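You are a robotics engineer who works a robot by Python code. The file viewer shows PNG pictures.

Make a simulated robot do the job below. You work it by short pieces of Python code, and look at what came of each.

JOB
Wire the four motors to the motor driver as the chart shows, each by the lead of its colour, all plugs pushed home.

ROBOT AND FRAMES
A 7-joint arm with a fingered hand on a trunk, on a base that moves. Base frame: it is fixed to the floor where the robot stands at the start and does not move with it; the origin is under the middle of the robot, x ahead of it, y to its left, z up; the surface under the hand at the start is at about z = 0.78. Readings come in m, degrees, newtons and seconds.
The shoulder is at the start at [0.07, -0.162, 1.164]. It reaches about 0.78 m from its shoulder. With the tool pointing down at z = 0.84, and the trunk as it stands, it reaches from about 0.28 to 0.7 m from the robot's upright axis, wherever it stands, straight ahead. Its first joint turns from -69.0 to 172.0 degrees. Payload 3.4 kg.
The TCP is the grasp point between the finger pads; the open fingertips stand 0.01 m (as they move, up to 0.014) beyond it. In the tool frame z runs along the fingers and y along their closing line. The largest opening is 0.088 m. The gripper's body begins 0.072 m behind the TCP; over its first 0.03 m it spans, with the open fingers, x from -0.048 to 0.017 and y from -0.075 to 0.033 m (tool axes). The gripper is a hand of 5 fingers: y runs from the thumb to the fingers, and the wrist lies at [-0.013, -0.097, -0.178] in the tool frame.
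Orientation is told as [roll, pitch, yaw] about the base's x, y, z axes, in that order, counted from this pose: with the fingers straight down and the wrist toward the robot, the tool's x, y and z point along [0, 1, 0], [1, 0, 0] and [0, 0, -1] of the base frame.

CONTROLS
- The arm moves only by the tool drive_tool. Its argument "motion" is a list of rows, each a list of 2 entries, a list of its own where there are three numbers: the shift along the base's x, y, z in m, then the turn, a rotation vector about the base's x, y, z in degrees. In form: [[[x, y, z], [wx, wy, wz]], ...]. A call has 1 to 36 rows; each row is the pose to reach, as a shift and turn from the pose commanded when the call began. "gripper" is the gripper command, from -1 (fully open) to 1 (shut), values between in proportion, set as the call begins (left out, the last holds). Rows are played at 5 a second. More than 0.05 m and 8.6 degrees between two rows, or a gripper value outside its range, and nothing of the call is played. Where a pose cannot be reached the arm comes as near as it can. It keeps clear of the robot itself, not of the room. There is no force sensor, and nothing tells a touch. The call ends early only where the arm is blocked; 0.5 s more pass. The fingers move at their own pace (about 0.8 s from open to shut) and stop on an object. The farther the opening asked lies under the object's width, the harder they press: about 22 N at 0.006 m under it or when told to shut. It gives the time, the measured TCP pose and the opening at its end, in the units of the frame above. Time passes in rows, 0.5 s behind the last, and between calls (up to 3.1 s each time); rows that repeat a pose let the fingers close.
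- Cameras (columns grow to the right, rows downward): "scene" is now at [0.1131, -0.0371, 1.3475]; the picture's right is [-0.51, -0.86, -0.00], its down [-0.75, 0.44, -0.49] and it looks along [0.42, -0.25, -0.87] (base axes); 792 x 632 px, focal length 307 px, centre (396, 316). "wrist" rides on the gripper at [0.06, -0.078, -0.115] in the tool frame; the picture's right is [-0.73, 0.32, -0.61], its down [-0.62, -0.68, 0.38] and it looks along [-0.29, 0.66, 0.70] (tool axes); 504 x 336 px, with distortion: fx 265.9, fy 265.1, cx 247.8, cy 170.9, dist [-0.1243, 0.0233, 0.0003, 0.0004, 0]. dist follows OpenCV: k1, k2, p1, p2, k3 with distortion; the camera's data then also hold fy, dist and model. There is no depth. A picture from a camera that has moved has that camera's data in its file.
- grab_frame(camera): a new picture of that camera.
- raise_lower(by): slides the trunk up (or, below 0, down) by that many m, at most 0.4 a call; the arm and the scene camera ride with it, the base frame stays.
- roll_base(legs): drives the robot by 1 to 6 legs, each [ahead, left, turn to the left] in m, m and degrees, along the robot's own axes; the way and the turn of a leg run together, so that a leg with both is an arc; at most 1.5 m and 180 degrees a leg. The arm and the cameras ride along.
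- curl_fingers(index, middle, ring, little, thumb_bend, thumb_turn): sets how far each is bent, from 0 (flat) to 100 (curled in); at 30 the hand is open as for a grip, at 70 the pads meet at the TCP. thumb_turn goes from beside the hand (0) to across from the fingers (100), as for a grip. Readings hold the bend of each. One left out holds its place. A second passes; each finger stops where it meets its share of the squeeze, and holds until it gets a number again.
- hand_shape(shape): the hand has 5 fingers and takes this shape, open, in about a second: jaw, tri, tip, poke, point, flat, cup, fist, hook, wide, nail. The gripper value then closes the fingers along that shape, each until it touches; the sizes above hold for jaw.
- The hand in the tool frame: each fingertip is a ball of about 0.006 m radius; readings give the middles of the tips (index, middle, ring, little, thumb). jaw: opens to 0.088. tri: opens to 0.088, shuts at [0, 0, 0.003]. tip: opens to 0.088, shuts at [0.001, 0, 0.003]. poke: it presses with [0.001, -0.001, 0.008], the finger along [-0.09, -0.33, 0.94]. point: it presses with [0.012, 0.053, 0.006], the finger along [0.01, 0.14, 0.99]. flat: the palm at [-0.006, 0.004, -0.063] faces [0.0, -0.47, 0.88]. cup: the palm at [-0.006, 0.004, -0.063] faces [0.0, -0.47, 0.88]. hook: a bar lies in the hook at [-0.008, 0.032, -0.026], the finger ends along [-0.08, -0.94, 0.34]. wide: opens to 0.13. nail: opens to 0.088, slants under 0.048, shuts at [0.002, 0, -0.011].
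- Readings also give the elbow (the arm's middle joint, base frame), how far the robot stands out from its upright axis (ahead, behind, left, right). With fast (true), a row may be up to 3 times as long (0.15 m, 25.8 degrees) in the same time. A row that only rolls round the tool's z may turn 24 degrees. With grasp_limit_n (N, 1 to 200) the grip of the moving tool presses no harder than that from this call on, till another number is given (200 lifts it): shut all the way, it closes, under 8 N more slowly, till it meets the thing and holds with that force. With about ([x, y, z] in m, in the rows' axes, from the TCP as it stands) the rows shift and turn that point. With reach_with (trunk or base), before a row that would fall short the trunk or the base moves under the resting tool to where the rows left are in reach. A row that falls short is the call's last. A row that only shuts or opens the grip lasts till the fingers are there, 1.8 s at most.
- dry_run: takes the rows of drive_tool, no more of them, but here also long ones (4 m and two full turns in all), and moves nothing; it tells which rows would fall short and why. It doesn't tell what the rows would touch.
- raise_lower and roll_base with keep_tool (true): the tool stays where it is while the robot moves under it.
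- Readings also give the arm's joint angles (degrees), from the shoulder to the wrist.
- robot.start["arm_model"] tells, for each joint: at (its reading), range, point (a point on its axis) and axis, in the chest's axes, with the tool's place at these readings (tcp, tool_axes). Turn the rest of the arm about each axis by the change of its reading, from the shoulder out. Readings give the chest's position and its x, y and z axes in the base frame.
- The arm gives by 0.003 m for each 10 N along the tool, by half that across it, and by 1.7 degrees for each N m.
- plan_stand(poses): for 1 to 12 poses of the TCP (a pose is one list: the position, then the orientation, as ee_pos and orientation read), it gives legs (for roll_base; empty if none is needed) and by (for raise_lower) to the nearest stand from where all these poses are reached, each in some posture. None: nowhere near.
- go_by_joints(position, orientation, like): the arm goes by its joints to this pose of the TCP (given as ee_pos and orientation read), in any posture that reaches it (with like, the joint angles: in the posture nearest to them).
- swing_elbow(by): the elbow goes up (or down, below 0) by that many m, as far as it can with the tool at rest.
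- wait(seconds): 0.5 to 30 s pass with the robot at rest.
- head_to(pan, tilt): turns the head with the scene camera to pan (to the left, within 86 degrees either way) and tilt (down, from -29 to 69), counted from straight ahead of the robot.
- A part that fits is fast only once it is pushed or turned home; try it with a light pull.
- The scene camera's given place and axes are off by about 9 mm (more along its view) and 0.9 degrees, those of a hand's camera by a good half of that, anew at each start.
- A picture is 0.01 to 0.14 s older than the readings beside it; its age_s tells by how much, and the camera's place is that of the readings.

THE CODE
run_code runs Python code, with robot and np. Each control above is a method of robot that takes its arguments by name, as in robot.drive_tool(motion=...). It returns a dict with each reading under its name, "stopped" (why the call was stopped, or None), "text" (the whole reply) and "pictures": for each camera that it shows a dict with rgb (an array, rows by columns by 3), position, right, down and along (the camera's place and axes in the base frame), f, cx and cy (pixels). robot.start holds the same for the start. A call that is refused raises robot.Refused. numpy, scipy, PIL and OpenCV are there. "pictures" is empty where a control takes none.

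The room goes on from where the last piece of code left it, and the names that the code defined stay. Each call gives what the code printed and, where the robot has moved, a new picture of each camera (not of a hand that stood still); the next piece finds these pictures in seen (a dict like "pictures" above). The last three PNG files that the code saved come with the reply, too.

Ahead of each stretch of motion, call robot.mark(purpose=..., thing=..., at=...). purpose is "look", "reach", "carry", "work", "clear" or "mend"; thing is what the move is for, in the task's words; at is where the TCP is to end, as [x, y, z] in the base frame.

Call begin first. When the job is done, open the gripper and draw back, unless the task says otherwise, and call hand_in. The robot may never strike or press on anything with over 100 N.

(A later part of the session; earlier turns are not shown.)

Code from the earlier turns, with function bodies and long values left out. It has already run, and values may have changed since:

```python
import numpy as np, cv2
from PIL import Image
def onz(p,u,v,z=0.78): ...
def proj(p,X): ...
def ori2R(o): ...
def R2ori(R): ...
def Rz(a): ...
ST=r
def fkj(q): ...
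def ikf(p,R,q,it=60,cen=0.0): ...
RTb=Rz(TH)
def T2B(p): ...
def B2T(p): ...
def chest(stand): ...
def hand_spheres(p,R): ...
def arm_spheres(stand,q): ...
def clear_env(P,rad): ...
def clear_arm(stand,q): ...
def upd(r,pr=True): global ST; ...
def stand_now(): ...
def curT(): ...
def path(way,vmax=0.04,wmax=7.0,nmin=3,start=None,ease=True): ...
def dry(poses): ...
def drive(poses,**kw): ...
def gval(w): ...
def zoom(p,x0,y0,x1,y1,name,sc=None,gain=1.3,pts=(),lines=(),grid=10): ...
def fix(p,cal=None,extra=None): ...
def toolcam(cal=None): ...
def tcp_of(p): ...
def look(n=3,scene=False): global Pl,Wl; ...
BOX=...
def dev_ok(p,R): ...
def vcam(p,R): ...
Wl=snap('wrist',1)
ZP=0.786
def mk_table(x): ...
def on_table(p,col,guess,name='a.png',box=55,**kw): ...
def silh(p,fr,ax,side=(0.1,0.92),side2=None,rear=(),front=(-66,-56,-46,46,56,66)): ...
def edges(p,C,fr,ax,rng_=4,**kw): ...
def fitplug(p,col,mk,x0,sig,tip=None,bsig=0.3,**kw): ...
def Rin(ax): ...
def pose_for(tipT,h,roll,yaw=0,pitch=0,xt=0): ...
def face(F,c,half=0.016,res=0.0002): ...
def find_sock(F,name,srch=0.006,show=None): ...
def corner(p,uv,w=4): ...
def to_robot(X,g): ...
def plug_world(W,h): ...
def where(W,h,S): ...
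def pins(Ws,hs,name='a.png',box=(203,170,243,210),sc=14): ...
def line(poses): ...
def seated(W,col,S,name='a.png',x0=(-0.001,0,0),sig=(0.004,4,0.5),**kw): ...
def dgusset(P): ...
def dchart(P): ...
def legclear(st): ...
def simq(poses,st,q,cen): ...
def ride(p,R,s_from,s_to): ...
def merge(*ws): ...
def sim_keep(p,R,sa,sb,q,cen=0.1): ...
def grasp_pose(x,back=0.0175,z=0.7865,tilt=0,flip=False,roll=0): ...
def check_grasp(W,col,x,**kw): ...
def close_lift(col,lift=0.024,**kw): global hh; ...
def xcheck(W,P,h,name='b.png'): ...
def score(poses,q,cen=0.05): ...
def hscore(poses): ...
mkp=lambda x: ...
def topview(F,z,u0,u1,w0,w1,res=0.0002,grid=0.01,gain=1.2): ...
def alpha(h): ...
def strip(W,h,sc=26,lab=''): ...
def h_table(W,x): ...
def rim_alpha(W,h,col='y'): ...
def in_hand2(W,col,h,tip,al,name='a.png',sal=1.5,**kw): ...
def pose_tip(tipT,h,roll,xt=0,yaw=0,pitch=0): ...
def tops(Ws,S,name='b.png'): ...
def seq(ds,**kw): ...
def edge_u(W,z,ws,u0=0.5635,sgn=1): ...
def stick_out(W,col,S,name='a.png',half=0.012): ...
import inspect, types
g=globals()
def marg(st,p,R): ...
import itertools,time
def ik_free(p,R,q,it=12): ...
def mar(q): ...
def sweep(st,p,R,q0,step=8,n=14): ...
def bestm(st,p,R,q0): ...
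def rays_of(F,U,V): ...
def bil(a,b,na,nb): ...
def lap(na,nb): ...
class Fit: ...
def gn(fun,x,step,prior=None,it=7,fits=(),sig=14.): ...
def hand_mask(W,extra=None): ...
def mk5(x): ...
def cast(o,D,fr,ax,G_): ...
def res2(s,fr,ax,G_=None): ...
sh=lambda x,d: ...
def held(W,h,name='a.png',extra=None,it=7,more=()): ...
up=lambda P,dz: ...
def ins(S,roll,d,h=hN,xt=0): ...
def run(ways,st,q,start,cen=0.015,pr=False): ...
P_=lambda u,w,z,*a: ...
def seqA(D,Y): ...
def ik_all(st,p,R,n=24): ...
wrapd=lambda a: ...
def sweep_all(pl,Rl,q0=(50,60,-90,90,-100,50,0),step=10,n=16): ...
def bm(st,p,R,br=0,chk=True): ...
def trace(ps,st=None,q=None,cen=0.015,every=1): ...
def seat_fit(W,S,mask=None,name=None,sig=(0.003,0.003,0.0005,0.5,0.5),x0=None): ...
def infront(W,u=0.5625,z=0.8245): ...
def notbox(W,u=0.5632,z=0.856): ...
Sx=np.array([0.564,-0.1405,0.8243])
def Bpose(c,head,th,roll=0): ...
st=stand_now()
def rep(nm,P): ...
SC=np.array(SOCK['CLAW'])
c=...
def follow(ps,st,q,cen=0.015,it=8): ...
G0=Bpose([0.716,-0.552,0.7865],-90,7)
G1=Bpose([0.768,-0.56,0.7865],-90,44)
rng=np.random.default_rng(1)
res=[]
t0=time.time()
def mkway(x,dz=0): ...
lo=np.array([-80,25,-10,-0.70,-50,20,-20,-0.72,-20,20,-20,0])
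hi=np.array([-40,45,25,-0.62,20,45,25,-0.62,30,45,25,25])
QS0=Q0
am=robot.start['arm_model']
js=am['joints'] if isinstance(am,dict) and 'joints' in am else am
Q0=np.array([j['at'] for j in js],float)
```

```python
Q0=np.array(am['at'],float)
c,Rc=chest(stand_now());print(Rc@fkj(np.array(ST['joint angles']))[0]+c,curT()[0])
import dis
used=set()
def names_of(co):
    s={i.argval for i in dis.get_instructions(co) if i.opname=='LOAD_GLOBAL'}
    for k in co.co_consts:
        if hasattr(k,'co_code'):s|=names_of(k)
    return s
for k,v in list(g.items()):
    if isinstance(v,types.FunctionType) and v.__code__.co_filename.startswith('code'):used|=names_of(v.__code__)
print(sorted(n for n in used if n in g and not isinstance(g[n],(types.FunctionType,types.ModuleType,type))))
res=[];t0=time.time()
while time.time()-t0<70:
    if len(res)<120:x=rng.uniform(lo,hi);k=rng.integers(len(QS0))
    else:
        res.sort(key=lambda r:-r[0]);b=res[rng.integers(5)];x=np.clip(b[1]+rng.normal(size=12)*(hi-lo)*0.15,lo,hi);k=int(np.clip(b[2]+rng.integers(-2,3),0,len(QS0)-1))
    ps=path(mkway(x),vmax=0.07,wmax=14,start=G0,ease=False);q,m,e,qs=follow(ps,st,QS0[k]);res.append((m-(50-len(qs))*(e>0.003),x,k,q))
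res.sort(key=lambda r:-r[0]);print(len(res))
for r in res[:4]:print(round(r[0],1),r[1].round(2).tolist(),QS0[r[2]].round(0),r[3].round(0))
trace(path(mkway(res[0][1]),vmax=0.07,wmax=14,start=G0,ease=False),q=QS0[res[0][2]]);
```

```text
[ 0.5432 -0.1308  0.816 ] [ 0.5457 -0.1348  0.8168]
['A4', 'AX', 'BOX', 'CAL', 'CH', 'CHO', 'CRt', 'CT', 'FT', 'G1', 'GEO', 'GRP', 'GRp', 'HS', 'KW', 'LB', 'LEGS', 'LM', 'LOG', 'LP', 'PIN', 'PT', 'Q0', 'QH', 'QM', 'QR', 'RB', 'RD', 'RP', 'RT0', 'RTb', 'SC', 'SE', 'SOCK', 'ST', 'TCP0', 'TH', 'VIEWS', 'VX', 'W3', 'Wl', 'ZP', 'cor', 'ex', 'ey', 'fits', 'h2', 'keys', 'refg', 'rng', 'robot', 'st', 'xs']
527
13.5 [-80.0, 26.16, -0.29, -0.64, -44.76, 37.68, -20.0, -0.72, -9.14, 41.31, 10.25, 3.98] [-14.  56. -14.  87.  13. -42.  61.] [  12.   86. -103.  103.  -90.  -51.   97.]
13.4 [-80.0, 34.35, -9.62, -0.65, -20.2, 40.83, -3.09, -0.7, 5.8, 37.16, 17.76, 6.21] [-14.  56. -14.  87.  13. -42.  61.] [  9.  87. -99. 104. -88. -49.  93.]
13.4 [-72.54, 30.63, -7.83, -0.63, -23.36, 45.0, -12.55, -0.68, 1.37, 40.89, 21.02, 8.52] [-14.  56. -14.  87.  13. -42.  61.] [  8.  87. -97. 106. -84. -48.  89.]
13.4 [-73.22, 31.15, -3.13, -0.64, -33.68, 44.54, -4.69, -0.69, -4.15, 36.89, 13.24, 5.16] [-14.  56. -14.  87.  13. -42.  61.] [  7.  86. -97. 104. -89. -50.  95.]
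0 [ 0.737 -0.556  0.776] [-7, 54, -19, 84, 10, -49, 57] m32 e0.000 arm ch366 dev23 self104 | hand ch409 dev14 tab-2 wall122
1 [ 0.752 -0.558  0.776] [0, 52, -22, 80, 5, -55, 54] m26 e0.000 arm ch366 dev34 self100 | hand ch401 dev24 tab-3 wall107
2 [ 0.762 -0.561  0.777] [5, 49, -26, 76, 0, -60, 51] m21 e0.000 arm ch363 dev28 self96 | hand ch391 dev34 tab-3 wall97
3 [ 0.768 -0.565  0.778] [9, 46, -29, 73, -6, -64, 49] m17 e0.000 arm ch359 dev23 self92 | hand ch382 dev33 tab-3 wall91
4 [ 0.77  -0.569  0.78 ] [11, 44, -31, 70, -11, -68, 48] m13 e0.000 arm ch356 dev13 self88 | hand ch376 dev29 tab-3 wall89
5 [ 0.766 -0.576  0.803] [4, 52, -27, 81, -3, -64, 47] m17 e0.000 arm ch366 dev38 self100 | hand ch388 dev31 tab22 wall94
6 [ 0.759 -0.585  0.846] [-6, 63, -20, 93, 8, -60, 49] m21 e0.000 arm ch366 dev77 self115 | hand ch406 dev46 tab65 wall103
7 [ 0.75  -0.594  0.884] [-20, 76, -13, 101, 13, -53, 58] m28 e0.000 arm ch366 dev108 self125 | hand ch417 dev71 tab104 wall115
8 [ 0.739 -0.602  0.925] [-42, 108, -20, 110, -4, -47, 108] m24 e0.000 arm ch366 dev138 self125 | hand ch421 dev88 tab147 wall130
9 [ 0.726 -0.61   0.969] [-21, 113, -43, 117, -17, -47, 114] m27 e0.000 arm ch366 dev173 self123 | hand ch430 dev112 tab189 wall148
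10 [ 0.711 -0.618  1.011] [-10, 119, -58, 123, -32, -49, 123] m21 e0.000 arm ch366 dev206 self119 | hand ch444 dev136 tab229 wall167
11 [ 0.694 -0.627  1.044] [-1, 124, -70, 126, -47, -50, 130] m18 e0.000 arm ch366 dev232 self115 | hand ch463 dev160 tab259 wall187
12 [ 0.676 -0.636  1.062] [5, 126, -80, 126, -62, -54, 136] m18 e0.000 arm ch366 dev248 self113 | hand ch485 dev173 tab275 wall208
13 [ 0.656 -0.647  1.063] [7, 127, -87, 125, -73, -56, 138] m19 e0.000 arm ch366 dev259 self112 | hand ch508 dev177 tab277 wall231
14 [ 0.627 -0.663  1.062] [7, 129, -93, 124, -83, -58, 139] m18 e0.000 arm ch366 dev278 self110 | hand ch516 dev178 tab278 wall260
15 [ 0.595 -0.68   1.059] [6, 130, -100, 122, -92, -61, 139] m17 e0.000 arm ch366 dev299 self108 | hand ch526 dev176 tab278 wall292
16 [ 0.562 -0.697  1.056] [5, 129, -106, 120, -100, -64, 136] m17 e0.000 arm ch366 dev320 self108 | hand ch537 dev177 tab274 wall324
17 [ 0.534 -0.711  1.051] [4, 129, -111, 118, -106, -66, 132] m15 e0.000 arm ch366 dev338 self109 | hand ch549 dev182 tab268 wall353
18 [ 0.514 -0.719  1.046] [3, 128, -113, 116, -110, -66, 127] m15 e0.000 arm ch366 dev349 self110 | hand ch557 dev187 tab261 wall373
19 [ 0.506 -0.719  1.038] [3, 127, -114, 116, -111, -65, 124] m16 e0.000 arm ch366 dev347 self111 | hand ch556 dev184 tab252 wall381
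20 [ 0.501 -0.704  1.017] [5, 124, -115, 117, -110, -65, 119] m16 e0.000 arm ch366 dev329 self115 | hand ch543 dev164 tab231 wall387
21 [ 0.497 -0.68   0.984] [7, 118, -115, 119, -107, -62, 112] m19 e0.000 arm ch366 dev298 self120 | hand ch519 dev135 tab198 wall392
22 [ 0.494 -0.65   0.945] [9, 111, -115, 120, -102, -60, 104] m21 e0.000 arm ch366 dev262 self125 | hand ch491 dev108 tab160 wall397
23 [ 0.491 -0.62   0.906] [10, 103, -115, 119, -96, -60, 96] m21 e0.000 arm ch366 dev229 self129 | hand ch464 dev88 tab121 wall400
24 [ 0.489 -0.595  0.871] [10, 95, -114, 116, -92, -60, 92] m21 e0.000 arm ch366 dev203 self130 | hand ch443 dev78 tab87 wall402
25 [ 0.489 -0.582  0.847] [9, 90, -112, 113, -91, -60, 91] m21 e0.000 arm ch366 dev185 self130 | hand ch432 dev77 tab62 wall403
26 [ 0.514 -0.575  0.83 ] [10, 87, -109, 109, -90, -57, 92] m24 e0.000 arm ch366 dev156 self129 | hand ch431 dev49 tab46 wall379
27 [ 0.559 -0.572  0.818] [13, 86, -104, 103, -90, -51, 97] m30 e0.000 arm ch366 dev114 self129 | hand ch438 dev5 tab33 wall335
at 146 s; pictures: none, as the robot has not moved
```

```python
def jtrace(qa,qb,n=12,st=None,pr=True):
    st=st or stand_now();w={}
    for t in np.linspace(0,1,n+1):
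        q=np.array(qa)+(np.array(qb)-np.array(qa))*t;P,rad,p,R=arm_spheres(st,q);cl=clear_arm(st,q);h=clear_env(*hand_spheres(p,R))
        if pr:print('%.2f'%t,p.round(3),'z',R[:,2].round(1),'arm ch%.0f dev%.0f self%.0f tab%.0f| hand ch%.0f dev%.0f tab%.0f wall%.0f'%tuple(1000*v for v in(cl['chart'],cl['dev'],cl['self'],cl['table'],h['chart'],h['dev'],h['table'],h['wall'])))
        for k,v in list(cl.items())+[('h'+k,v) for k,v in h.items()]:w[k]=min(w.get(k,9),v)
    return w
def solve(P,like,st=None):
    st=st or stand_now();c,Rc=chest(st);return ikf(Rc.T@(P[0]-c),Rc.T@P[1],like,60,0)[0]
p0,R0=curT()
way=[(p0+[-0.012,0,0],R0),(p0+[-0.03,-0.02,0.025],R0),(p0+[-0.02,-0.07,0.10],R0)]
ps=path(way,vmax=0.04);qa=trace(ps)
for dz in (0.06,0.14):
    qb=solve(up(G0,dz),[-14,62,-20,95,14,-38,68]);print(qb.round(0));jtrace(qa,qb)
```

```text
0 [ 0.531 -0.135  0.817] [56, 31, -100, 101, -127, 61, 26] m20 e0.000 arm ch54 dev98 self64 | hand ch64 dev8 tab20 wall285
1 [ 0.516 -0.153  0.839] [58, 35, -100, 110, -129, 64, 31] m17 e0.000 arm ch59 dev123 self71 | hand ch68 dev24 tab42 wall300
2 [ 0.516 -0.17   0.862] [60, 38, -100, 116, -128, 66, 32] m15 e0.000 arm ch74 dev145 self77 | hand ch84 dev39 tab65 wall300
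3 [ 0.518 -0.186  0.887] [63, 43, -100, 122, -126, 68, 33] m13 e0.000 arm ch95 dev169 self84 | hand ch97 dev38 tab90 wall298
4 [ 0.523 -0.199  0.907] [65, 46, -100, 126, -124, 68, 32] m13 e0.000 arm ch113 dev187 self89 | hand ch107 dev42 tab110 wall294
5 [ 0.526 -0.205  0.917] [67, 48, -100, 127, -122, 69, 32] m12 e0.000 arm ch123 dev196 self92 | hand ch112 dev46 tab119 wall290
[-19.  71. -16. 100.  18. -46.  72.]
0.00 [ 0.526 -0.205  0.917] z [ 0.   0.7 -0.7] arm ch123 dev196 self92 tab279| hand ch112 dev46 tab119 wall290
0.08 [ 0.494 -0.193  0.915] z [-0.   0.8 -0.6] arm ch128 dev183 self94 tab268| hand ch101 dev77 tab117 wall295
0.17 [ 0.477 -0.178  0.924] z [ 0.   0.8 -0.6] arm ch138 dev168 self96 tab255| hand ch81 dev95 tab127 wall303
0.25 [ 0.481 -0.164  0.938] z [ 0.1  0.9 -0.5] arm ch154 dev151 self99 tab242| hand ch61 dev94 tab145 wall310
0.33 [ 0.504 -0.157  0.951] z [ 0.2  0.8 -0.5] arm ch174 dev134 self101 tab229| hand ch54 dev84 tab163 wall298
0.42 [ 0.543 -0.161  0.956] z [ 0.3  0.8 -0.5] arm ch198 dev116 self104 tab216| hand ch77 dev82 tab156 wall287
0.50 [ 0.592 -0.18   0.953] z [ 0.4  0.7 -0.6] arm ch225 dev97 self107 tab204| hand ch115 dev74 tab151 wall278
0.58 [ 0.642 -0.217  0.939] z [ 0.5  0.5 -0.7] arm ch254 dev84 self110 tab194| hand ch170 dev59 tab147 wall245
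0.67 [ 0.687 -0.27   0.918] z [ 0.5  0.4 -0.8] arm ch285 dev76 self113 tab186| hand ch235 dev49 tab127 wall192
0.75 [ 0.72  -0.336  0.893] z [ 0.4  0.2 -0.9] arm ch317 dev71 self115 tab181| hand ch290 dev39 tab105 wall154
0.83 [ 0.736 -0.41   0.868] z [ 0.3  0.1 -0.9] arm ch348 dev72 self117 tab179| hand ch321 dev37 tab86 wall135
0.92 [ 0.735 -0.485  0.848] z [ 0.2 -0.1 -1. ] arm ch366 dev74 self120 tab180| hand ch356 dev38 tab71 wall134
1.00 [ 0.718 -0.555  0.836] z [ 0.  -0.1 -1. ] arm ch366 dev75 self122 tab184| hand ch393 dev45 tab58 wall141
[-35. 103. -17. 112.  18. -41. 106.]
0.00 [ 0.526 -0.205  0.917] z [ 0.   0.7 -0.7] arm ch123 dev196 self92 tab279| hand ch112 dev46 tab119 wall290
0.08 [ 0.495 -0.214  0.908] z [ 0.   0.8 -0.7] arm ch140 dev178 self97 tab263| hand ch121 dev75 tab110 wall295
0.17 [ 0.479 -0.22   0.909] z [ 0.1  0.8 -0.6] arm ch165 dev158 self103 tab248| hand ch116 dev80 tab115 wall308
0.25 [ 0.48  -0.228  0.914] z [ 0.1  0.7 -0.7] arm ch195 dev135 self109 tab234| hand ch112 dev76 tab125 wall312
0.33 [ 0.496 -0.24   0.918] z [ 0.2  0.7 -0.7] arm ch228 dev116 self115 tab223| hand ch121 dev65 tab136 wall304
0.42 [ 0.524 -0.259  0.92 ] z [ 0.2  0.6 -0.8] arm ch263 dev107 self119 tab216| hand ch149 dev56 tab137 wall297
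0.50 [ 0.56  -0.289  0.918] z [ 0.3  0.5 -0.8] arm ch297 dev105 self123 tab214| hand ch183 dev60 tab133 wall292
0.58 [ 0.599 -0.328  0.914] z [ 0.3  0.3 -0.9] arm ch329 dev108 self126 tab216| hand ch232 dev38 tab130 wall270
0.67 [ 0.635 -0.374  0.91 ] z [ 0.2  0.2 -0.9] arm ch357 dev119 self128 tab223| hand ch288 dev21 tab128 wall226
0.75 [ 0.667 -0.424  0.908] z [ 0.2  0.1 -1. ] arm ch366 dev125 self130 tab233| hand ch342 dev36 tab129 wall192
0.83 [ 0.692 -0.474  0.908] z [ 0.1  0.  -1. ] arm ch366 dev135 self130 tab245| hand ch354 dev62 tab133 wall167
0.92 [ 0.709 -0.519  0.911] z [ 0.1 -0.1 -1. ] arm ch366 dev146 self129 tab256| hand ch368 dev72 tab135 wall153
1.00 [ 0.718 -0.555  0.916] z [-0.  -0.1 -1. ] arm ch366 dev154 self127 tab264| hand ch382 dev79 tab138 wall141
at 146 s; pictures: none, as the robot has not moved
```

```python
robot.mark(purpose='clear',thing='green plug in M2',at=T2B(way[-1][0]).tolist())
way=[(p0+[-0.013,0,0],R0),(p0+[-0.03,-0.02,0.025],R0),(p0+[-0.02,-0.07,0.10],R0)]
ps=[(p0+[-0.001,0,0],R0),(p0+[-0.002,0,0],R0)]+path(way,vmax=0.035,start=(p0+[-0.002,0,0],R0))
drive(ps,gripper=gval(0.026),grasp_limit_n=5)
look(3,True);W51,P51=Wl,Pl
a=seat_fit(W51,[0.564,-0.0922,0.8243],mask=infront(W51,0.56));b=seat_fit(W51,Sx,mask=infront(W51,0.56),name='a.png')
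zoom(W51,40,100,300,336,'b.png',gain=1.7)
```

```text
t 147.9 stop None T [ 0.5321 -0.2024  0.9156] ori [-4.0, 47.1, -91.6] w 0.0267 q [64.1, 47.1, -96.7, 126.4, -122.7, 70.4, 30.3] elbT [ 0.599 -0.51   1.165] base [0.2121, -0.3075, 38.1] chest 1.2684
tcpT [ 0.531  -0.2052  0.9151] hand [-96.    47.32  -2.77]
front-S mm [-0.7  0.6 -0.3] yaw -0.5 pitch -0.3 sd [0.3 0.4 0.5] rms 2.58
front-S mm [-0.3  0.5 -0. ] yaw 0.2 pitch 0.1 sd [0.3 0.3 0.4] rms 2.25
at 148 s; pictures: scene, wrist, a.png, b.png
```

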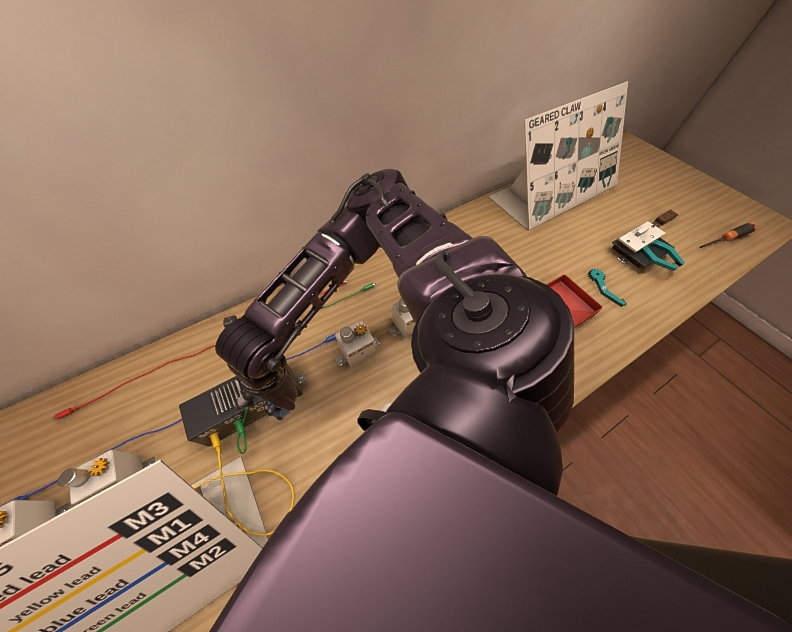

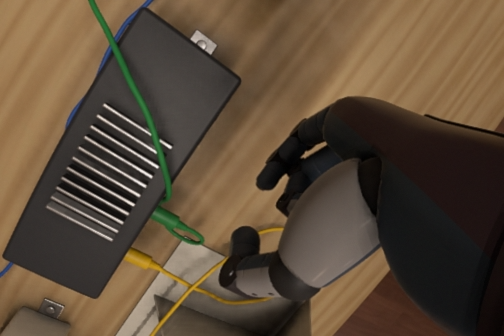

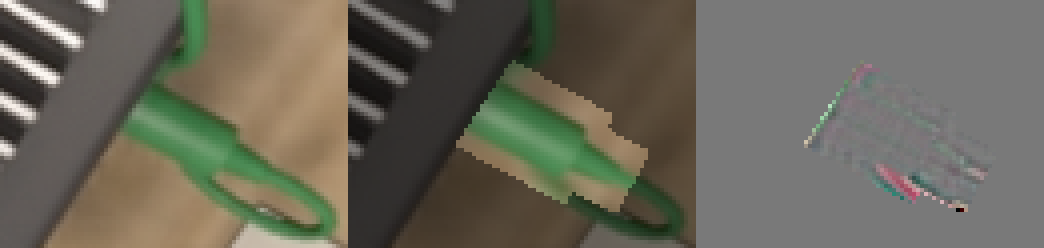

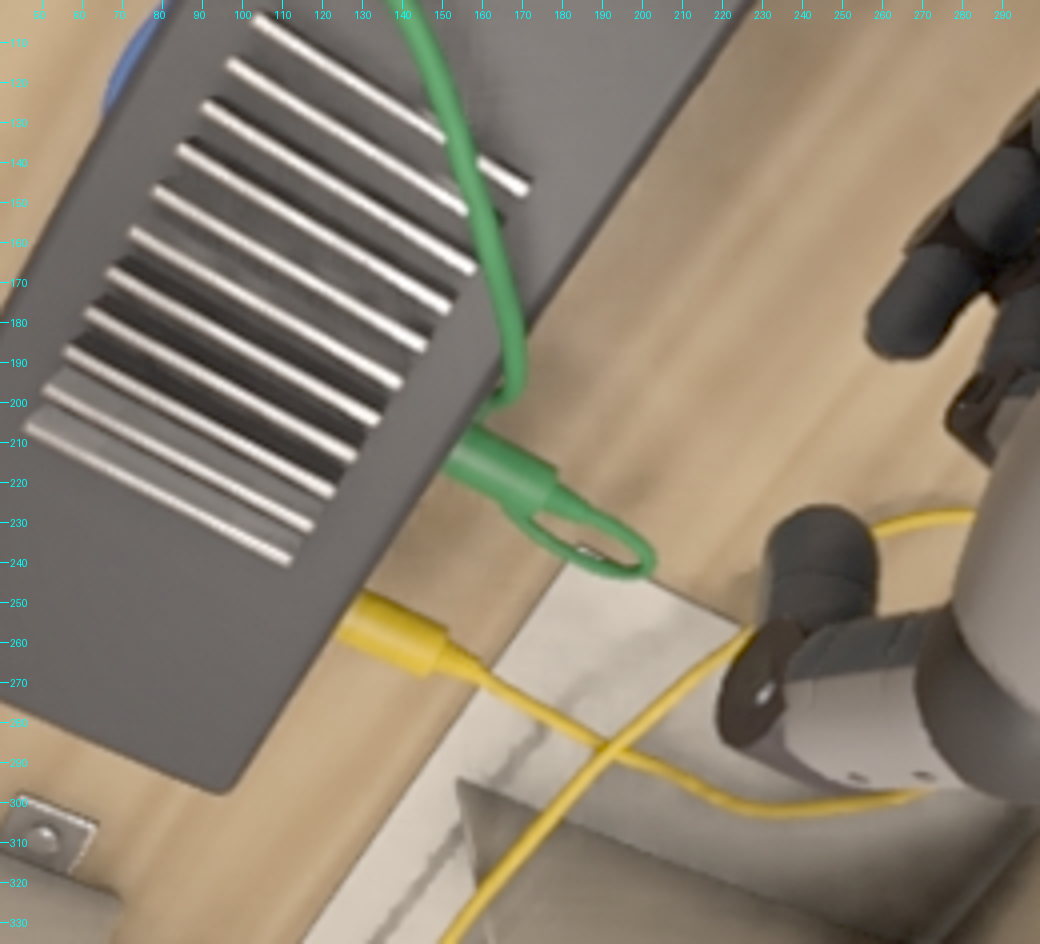

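```python
xgR=on_table(P51,'g',[0.716,-0.571,-90],name='b.png',box=16)
def centre(x,back):return np.array([x[0],x[1],0.7865])-back*(Rz(x[2])@np.array([1.,0,0]))
def go_j(P,like):
    return upd(robot.go_by_joints(position=list(map(float,T2B(P[0]))),orientation=list(map(float,R2ori(RTb@P[1]))),like=list(map(float,like))))
print(R2ori(ori2R(ST['orientation'])),ST['orientation'])
G0=Bpose(centre(xgR,0.0185),xgR[2],7);pre=up(G0,0.06)
qb=solve(pre,[-14,62,-20,95,14,-38,68]);print(qb.round(0),jtrace(ST['joint angles'],qb,pr=False))
```

```text
edge bias 0.40 plug [  0.716  -0.571 -90.   ] rms nan 0
[ -4.   47.1 -91.6] [-4.0, 47.1, -91.6]
[-20.  71. -15. 100.  17. -47.  73.] {'chart': np.float64(0.12075252978823077), 'table': np.float64(0.17823805400239495), 'wall': np.float64(0.228859812973273), 'dev': np.float64(0.06992871445852879), 'self': np.float64(0.09060809913653822), 'hchart': np.float64(0.057990816595737564), 'htable': np.float64(0.05825707025498995), 'hwall': np.float64(0.1333694968791469), 'hdev': np.float64(0.03706807787749346)}
at 148 s; pictures: b.png
```

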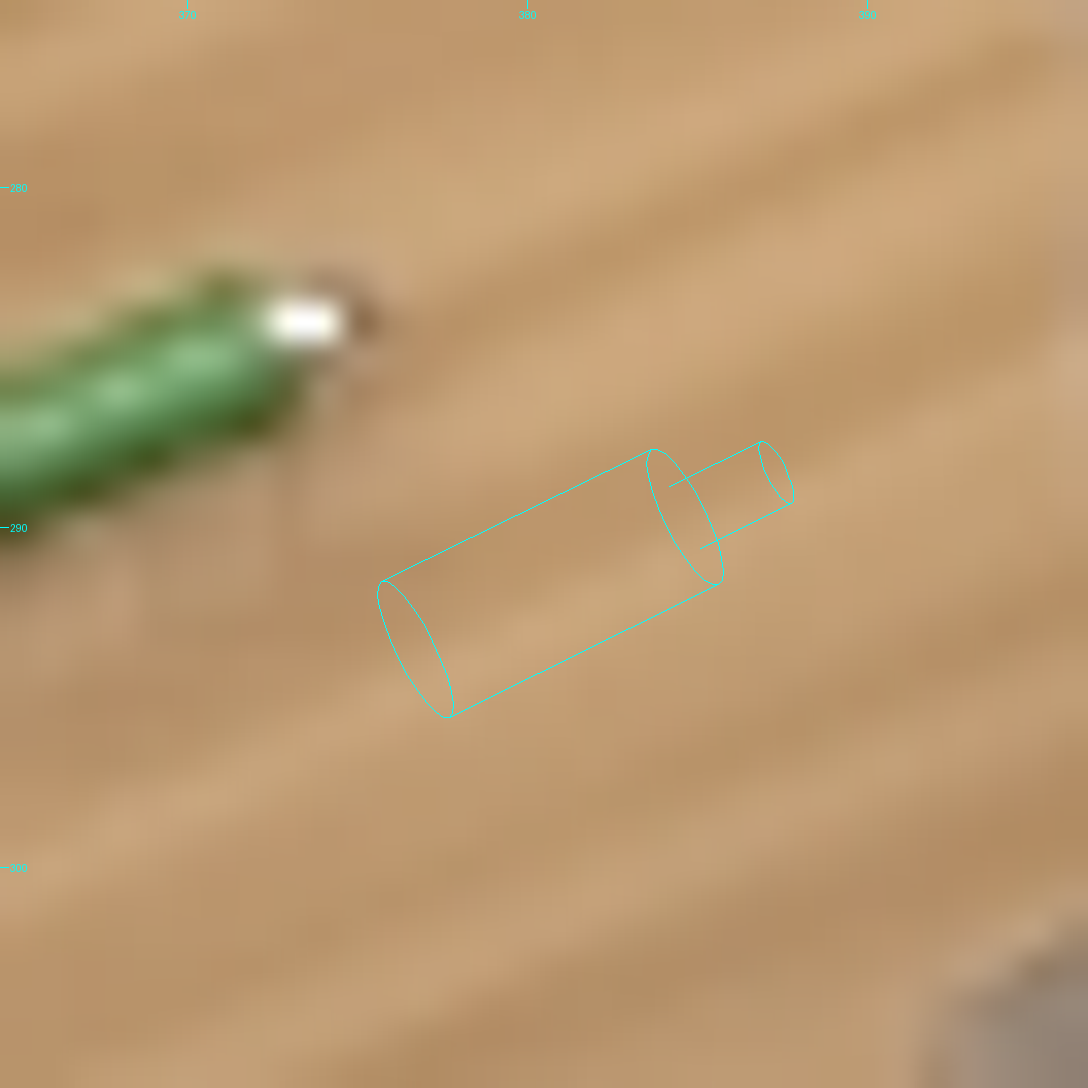

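```python
F=fix(P51);X=B2T(onz(F,371.5,285,ZP));print(X)
xgR=on_table(P51,'g',[X[0],X[1],-92],name='b.png',box=16)
Image.fromarray(topview(F,0.786,0.52,0.88,-0.72,-0.25,res=0.0005,grid=0.02)).save('a.png')
```

```text
[ 0.7486 -0.5484  0.786 ]
edge bias 0.03 plug [  0.7473  -0.5492 -94.1517] rms 0.17 30
at 148 s; pictures: b.png, a.png
```

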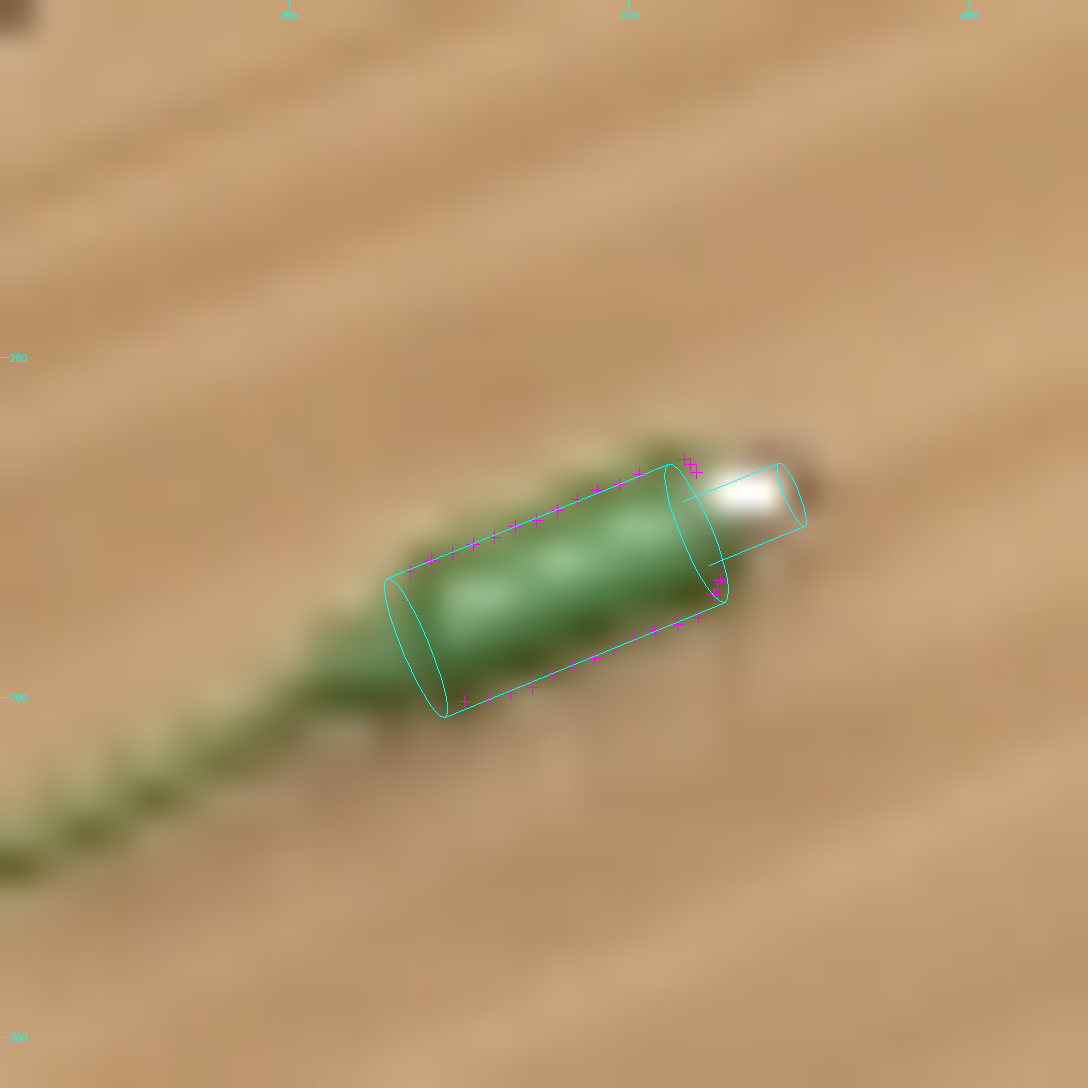

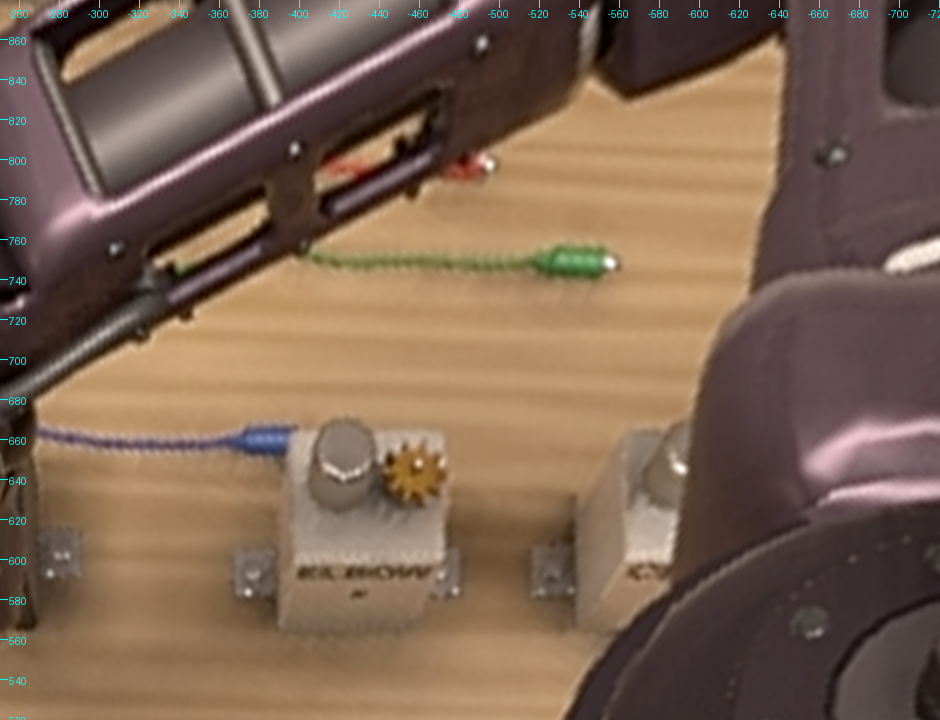

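```python
BOX['elbt']=([0.582,-0.457,0.85],[0.61,-0.388,0.89]);st=stand_now()
for th in (30,36,42):
    G0=Bpose(centre(xgR,0.0185),xgR[2],th);print(th,dev_ok(*G0))
    qq=[q for q in ik_all(st,*G0) if q[5]<0 and mar(q)>5];qq.sort(key=lambda q:q[2])
    for q in qq[::2]:
        q=solve(G0,q);cl=clear_arm(st,q);qe,m,e,_=follow(path(mkway(res[0][1])[1:],vmax=0.07,wmax=14,start=G0,ease=False),st,q)
        print('   ',q.round(0).astype(int).tolist(),'m%.0f dev %.3f | carry m%.0f e%.3f'%(mar(q),cl['dev'],m,e),qe.round(0))
```

```text
30 {'chart': 0.362, 'table': -0.003, 'wall': 0.107, 'dev': 0.029}
    [69, 52, -138, 80, 27, -57, 108] m9 dev 0.019 | carry m0 e0.008 [  77.  147. -110.  122.  -23.   18.   47.]
    [60, 57, -121, 80, 23, -61, 99] m20 dev 0.019 | carry m0 e0.016 [  81.  147. -109.  122.  -35.   20.   57.]
    [50, 59, -104, 80, 19, -63, 92] m18 dev 0.019 | carry m0 e0.028 [  86.  147. -108.  122.  -47.   24.   68.]
    [39, 59, -87, 80, 15, -65, 85] m16 dev 0.019 | carry m0 e0.009 [  96.  147. -108.  124.  -72.   23.   98.]
    [28, 58, -70, 80, 11, -67, 78] m14 dev 0.019 | carry m10 e0.000 [  26.   85. -119.  103.  -89.  -53.   96.]
    [18, 56, -54, 80, 7, -68, 70] m13 dev 0.019 | carry m14 e0.000 [  18.   86. -111.  103.  -90.  -52.   96.]
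    [10, 50, -37, 80, 1, -68, 61] m13 dev 0.019 | carry m16 e0.000 [  13.   86. -105.  103.  -90.  -52.   96.]
    [4, 42, -20, 80, -6, -68, 50] m13 dev 0.019 | carry m1 e0.000 [ -39.    8.   49.  103.   84.  -61. -138.]
    [1, 32, -3, 80, -14, -66, 36] m15 dev 0.014 | carry m1 e0.000 [ -39.    8.   49.  103.   84.  -61. -138.]
    [2, 20, 12, 80, -22, -62, 22] m19 dev 0.008 | carry m3 e0.000 [ -39.    8.   49.  103.   84.  -61. -138.]
36 {'chart': 0.351, 'table': -0.003, 'wall': 0.107, 'dev': 0.024}
    [70, 48, -141, 77, 32, -61, 105] m6 dev 0.014 | carry m0 e0.007 [  77.  147. -110.  122.  -21.   18.   45.]
    [61, 53, -124, 77, 26, -65, 97] m16 dev 0.014 | carry m0 e0.015 [  80.  147. -109.  122.  -33.   20.   55.]
    [51, 56, -107, 77, 21, -68, 89] m13 dev 0.014 | carry m0 e0.027 [  85.  147. -108.  122.  -46.   23.   67.]
    [41, 57, -89, 77, 15, -70, 82] m11 dev 0.014 | carry m0 e0.008 [  95.  147. -108.  124.  -71.   22.   96.]
    [30, 56, -72, 77, 10, -72, 75] m9 dev 0.014 | carry m10 e0.000 [  27.   85. -120.  103.  -89.  -53.   96.]
    [20, 53, -55, 77, 4, -73, 67] m8 dev 0.014 | carry m13 e0.000 [  19.   86. -111.  103.  -90.  -52.   96.]
    [12, 48, -38, 77, -3, -73, 58] m8 dev 0.014 | carry m13 e0.000 [  13.   86. -104.  103.  -90.  -52.   96.]
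    [6, 40, -21, 77, -11, -72, 48] m9 dev 0.011 | carry m1 e0.000 [ -39.    8.   49.  103.   84.  -61. -138.]
    [3, 30, -5, 77, -20, -69, 35] m12 dev 0.005 | carry m2 e0.000 [ -39.    8.   49.  103.   84.  -61. -138.]
    [4, 18, 11, 77, -29, -63, 22] m18 dev 0.000 | carry m3 e0.000 [ -39.    8.   49.  103.   84.  -61. -138.]
42 {'chart': 0.343, 'table': -0.003, 'wall': 0.107, 'dev': 0.02}
    [66, 47, -135, 74, 32, -67, 99] m12 dev 0.010 | carry m0 e0.009 [  78.  147. -110.  122.  -25.   19.   48.]
    [57, 51, -118, 74, 25, -71, 91] m10 dev 0.010 | carry m0 e0.019 [  82.  147. -109.  122.  -38.   21.   60.]
    [47, 53, -100, 74, 19, -74, 83] m7 dev 0.010 | carry m0 e0.032 [  88.  147. -108.  122.  -51.   25.   71.]
    [8, 38, -23, 74, -16, -75, 46] m6 dev 0.002 | carry m1 e0.000 [ -39.    8.   49.  103.   84.  -61. -138.]
    [5, 28, -6, 74, -27, -71, 34] m10 dev -0.004 | carry m2 e0.000 [ -39.    8.   49.  103.   84.  -61. -138.]
    [5, 17, 11, 74, -37, -64, 22] m17 dev -0.008 | carry m3 e0.000 [ -39.    8.   49.  103.   84.  -61. -138.]
at 148 s; pictures: none, as the robot has not moved
```

```python
G0=Bpose(centre(xgR,0.0185),xgR[2],37);qg=solve(G0,[20,53,-55,77,4,-73,67]);pre=(G0[0]+[0.002,0,0.055],G0[1])
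qb=follow(path([pre],start=G0),st,qg)[0];print(qg.round(0),qb.round(0));jtrace(ST['joint angles'],qb)
tc=toolcam();V=vcam(T2B(pre[0]),RTb@pre[1]);fr,ax=mk_table(xgR);print(proj(V,np.array([fr+0.009*ax,fr,fr-0.026*ax,fr-0.037*ax])))
```

```text
[ 20.  52. -55.  77.   4. -74.  67.] [ 22.  59. -54.  89.   9. -81.  65.]
0.00 [ 0.532 -0.201  0.916] z [ 0.   0.7 -0.7] arm ch121 dev194 self91 tab278| hand ch111 dev41 tab118 wall285
0.08 [ 0.507 -0.179  0.918] z [-0.   0.8 -0.6] arm ch124 dev182 self92 tab268| hand ch101 dev65 tab118 wall284
0.17 [ 0.499 -0.154  0.931] z [ 0.   0.9 -0.5] arm ch131 dev170 self93 tab258| hand ch67 dev86 tab131 wall286
0.25 [ 0.511 -0.13   0.95 ] z [ 0.1  0.9 -0.4] arm ch142 dev158 self94 tab247| hand ch41 dev95 tab153 wall287
0.33 [ 0.544 -0.114  0.968] z [ 0.3  0.9 -0.3] arm ch155 dev146 self96 tab236| hand ch43 dev88 tab175 wall283
0.42 [ 0.595 -0.112  0.979] z [ 0.5  0.8 -0.3] arm ch171 dev133 self97 tab225| hand ch71 dev78 tab166 wall269
0.50 [ 0.656 -0.128  0.979] z [ 0.7  0.6 -0.4] arm ch189 dev120 self99 tab213| hand ch124 dev69 tab157 wall228
0.58 [ 0.717 -0.166  0.966] z [ 0.8  0.4 -0.5] arm ch209 dev104 self100 tab202| hand ch185 dev63 tab149 wall179
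0.67 [ 0.768 -0.224  0.942] z [ 0.8  0.2 -0.6] arm ch231 dev88 self102 tab191| hand ch241 dev58 tab140 wall132
0.75 [ 0.801 -0.298  0.912] z [ 0.7 -0.1 -0.7] arm ch254 dev76 self103 tab181| hand ch264 dev60 tab123 wall90
0.83 [ 0.81  -0.381  0.879] z [ 0.5 -0.3 -0.8] arm ch278 dev67 self105 tab171| hand ch288 dev53 tab95 wall72
0.92 [ 0.792 -0.464  0.852] z [ 0.3 -0.5 -0.8] arm ch303 dev61 self106 tab162| hand ch313 dev46 tab72 wall78
1.00 [ 0.752 -0.539  0.834] z [-0.  -0.6 -0.8] arm ch328 dev57 self108 tab154| hand ch338 dev42 tab52 wall105
[[181.9533 226.7921]
 [176.4586 218.5683]
 [158.2966 190.9971]
 [149.4332 177.319 ]]
at 148 s; pictures: none, as the robot has not moved
```

```python
pre=Bpose(centre(xgR,0.0185)+[0.0,0,0.055],xgR[2],24)
qb=follow(path([pre],start=G0),st,qg)[0];print(qb.round(0));w=jtrace(ST['joint angles'],qb,pr=False);print({k:round(float(v),3) for k,v in w.items()})
assert min(w.values())>0.03 and mar(qb)>6
robot.mark(purpose='reach',thing='green lead, right plug',at=T2B(G0[0]).tolist())
go_j(pre,qb)
look(3,True);W52,P52=Wl,Pl
def lying(W,x,name='a.png',**kw):
    f_=Fit(fix(W),W['rgb'],*mk_table(x),mask=hand_mask(W),cell=4)
    y,sd,rms=gn(lambda x:f_.res(*mk_table(x)),x,[3e-4,3e-4,1],it=7,fits=[f_]);print('lying',y.round(4),'rms %.2f'%rms)
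    if name:Image.fromarray(f_.pic(4)).save(name)
    return y
xgR=on_table(W52,'g',xgR,name='b.png',front=());xgR=lying(W52,xgR)
```

```text
[ 17.  66. -50.  93.  14. -69.  72.]
{'chart': 0.121, 'table': 0.17, 'wall': 0.192, 'dev': 0.071, 'self': 0.091, 'hchart': 0.049, 'htable': 0.053, 'hwall': 0.088, 'hdev': 0.041}
t 151.1 stop None T [ 0.7496 -0.5378  0.8326] ori [-23.9, 0.1, 3.5] w 0.0265 q [16.7, 65.5, -49.7, 93.5, 14.5, -68.9, 71.0] elbT [ 0.507 -0.641  1.131] base [0.2121, -0.3075, 38.1] chest 1.2684
tcpT [ 0.7488 -0.5396  0.832 ] hand [ -3.93   0.25 -23.86]
edge bias 0.16 plug [  0.7504  -0.5493 -93.1539] rms 0.16 24
lying [  0.7508  -0.5487 -91.0423] rms 2.31
at 151 s; pictures: scene, wrist, b.png, a.png
```

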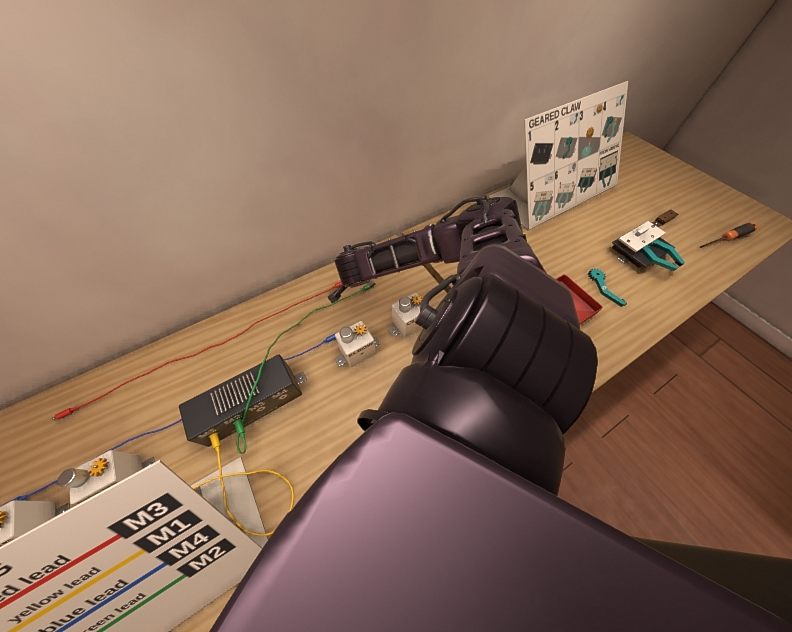

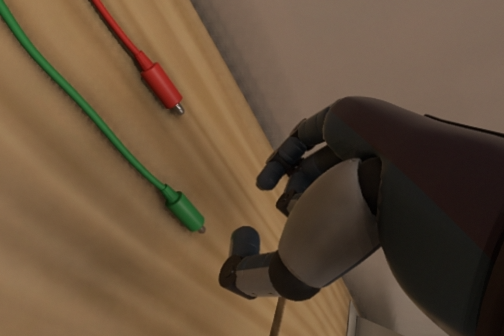

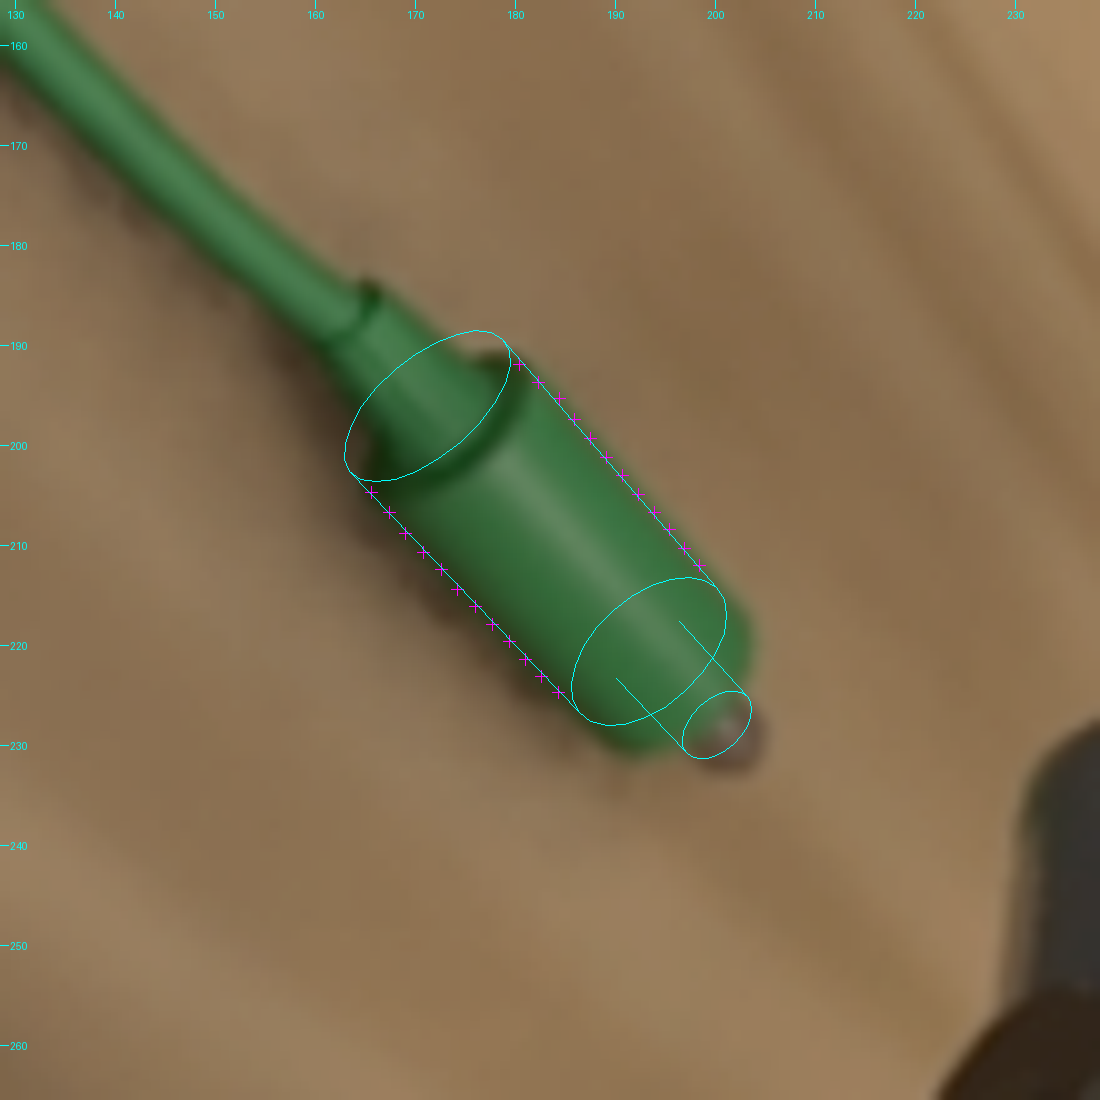

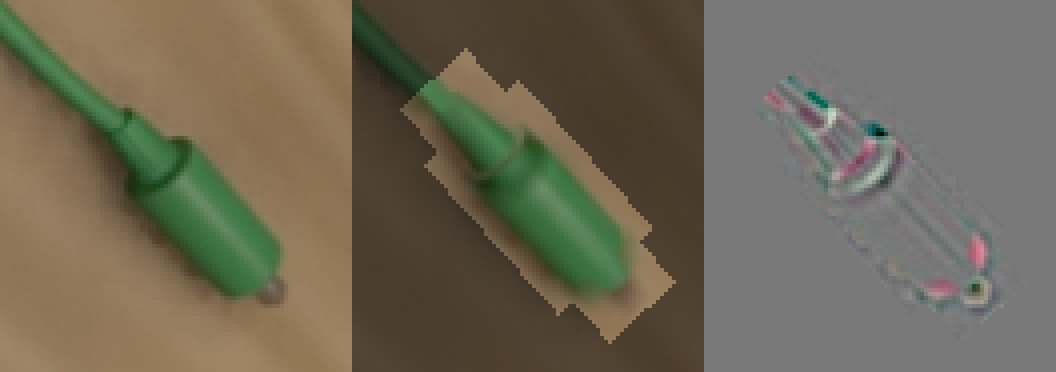

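```python
def lying(W,x,name='a.png',scan=0.006):
    x=np.array(x,float);F=fix(W)
    for rep in range(2):
        f_=Fit(F,W['rgb'],*mk_table(x),mask=hand_mask(W),cell=5,pad=7 if rep==0 else 5)
        if rep==0:
            ds=np.arange(-scan,scan+1e-9,0.001);c=[np.abs(f_.res(*mk_table(sh(x,d)))).mean() for d in ds];x=sh(x,ds[np.argmin(c)])
        x,sd,rms=gn(lambda x:f_.res(*mk_table(x)),x,[3e-4,3e-4,1],it=4,fits=[f_])
    print('lying',x.round(4),'rms %.2f'%rms)
    if name:Image.fromarray(f_.pic(4)).save(name)
    return x
xgR=lying(W52,xgR)
xrR=on_table(W52,'r',[0.799,-0.492,-90],name=None or 'b.png');xrR=lying(W52,xrR,name='b.png')
G0=Bpose(centre(xgR,0.019),xgR[2],37);ps=path([G0],vmax=0.025,wmax=6);trace(ps);dry(ps);
```

```text
lying [  0.7502  -0.5527 -92.8322] rms 1.50
edge bias 0.48 plug [  0.8005  -0.4895 -89.4629] rms 0.09 30
lying [  0.8006  -0.4899 -89.4875] rms 1.67
0 [ 0.749 -0.54   0.825] [17, 64, -51, 91, 13, -69, 71] m12 e0.000 arm ch353 dev62 self113 | hand ch363 dev47 tab45 wall108
1 [ 0.75  -0.541  0.81 ] [18, 61, -52, 87, 10, -70, 69] m11 e0.000 arm ch348 dev45 self109 | hand ch359 dev35 tab29 wall107
2 [ 0.752 -0.541  0.795] [19, 57, -54, 82, 7, -71, 68] m10 e0.000 arm ch346 dev29 self105 | hand ch356 dev30 tab14 wall106
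3 [ 0.752 -0.542  0.784] [20, 54, -56, 79, 5, -72, 67] m9 e0.000 arm ch344 dev18 self101 | hand ch354 dev28 tab3 wall105
4 [ 0.753 -0.542  0.779] [21, 53, -56, 77, 4, -72, 67] m9 e0.000 arm ch344 dev14 self99 | hand ch354 dev24 tab-3 wall105
dry: every row is in reach
at 151 s; pictures: scene, wrist, a.png, b.png
```

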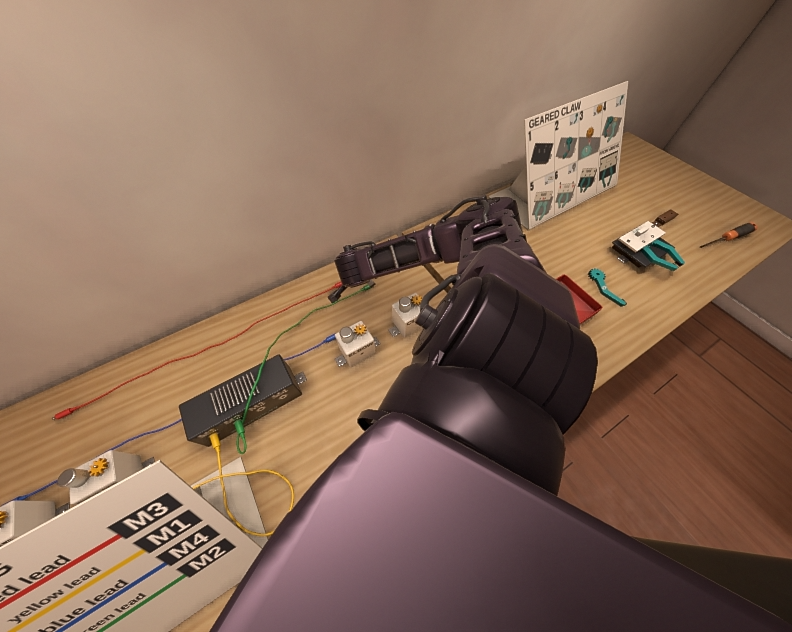

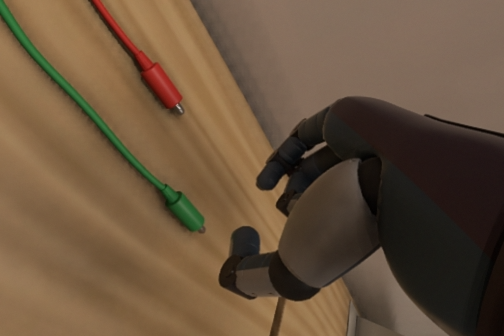

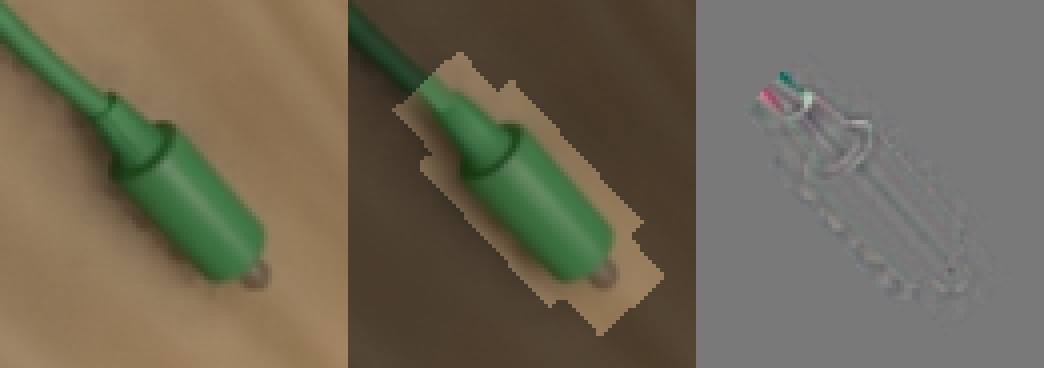

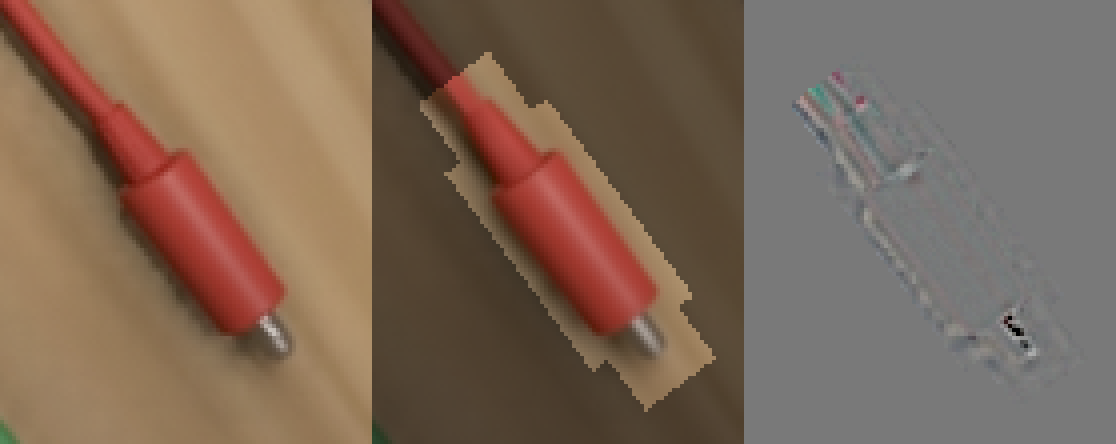

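```python
G0=Bpose(centre(xgR,0.019)+[-0.0015,0.001,0],xgR[2],37);ps=path([G0],vmax=0.025,wmax=6)
drive(ps,gripper=gval(0.024))
look(3,True);W53,P53=Wl,Pl
def grip_check(W,x,name='a.png',free=True):
    x=lying(W,x,name=name,scan=0.004);p,R=tcp_of(W);ft=np.array(W['st']['fingertips']);mid=(ft[0]+ft[4])/2
    def rep(fr,ax):
        f_=R.T@(fr-p);a=R.T@ax;t=(mid-f_)@a;print('axis - mid of tips (T mm)',(B2T(R@(f_+t*a-mid))*1000).round(1),'front dist %.1f'%(-t*1000),'skew %.1f'%np.degrees(np.arcsin(a[1])))
    rep(*mk_table(x))
    if free:
        f_=Fit(fix(W),W['rgb'],*mk_table(x),mask=hand_mask(W),cell=4)
        y,sd,rms=gn(lambda x:f_.res(*mk5(x)),[x[0],x[1],ZP,x[2],0],[3e-4,3e-4,5e-4,1,1],prior=lambda x:np.array([(x[2]-ZP)/0.002,x[4]/0.3]),it=6,fits=[f_]);print('free',y.round(4));rep(*mk5(y))
    return x
x=grip_check(W53,xgR);zoom(W53,190,150,310,270,'b.png',gain=1.8)
```

```text
t 152.7 stop None T [ 0.7528 -0.5393  0.7797] ori [-37.2, -0.1, 4.4] w 0.0246 q [20.7, 52.1, -55.1, 77.3, 2.9, -73.4, 65.7] elbT [ 0.51  -0.594  1.08 ] base [0.2121, -0.3075, 38.1] chest 1.2684
tcpT [ 0.7514 -0.5401  0.78  ] hand [ -3.15  -0.09 -37.34]
lying [  0.7514  -0.5554 -93.9073] rms 1.59
axis - mid of tips (T mm) [ 1.7 -0.1 -1.8] front dist 22.9 skew -0.8
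free [  0.7509  -0.5545   0.7864 -93.7264   0.1827]
axis - mid of tips (T mm) [ 1.1 -0.1 -1.4] front dist 22.0 skew -0.6
at 153 s; pictures: scene, wrist, a.png, b.png
```

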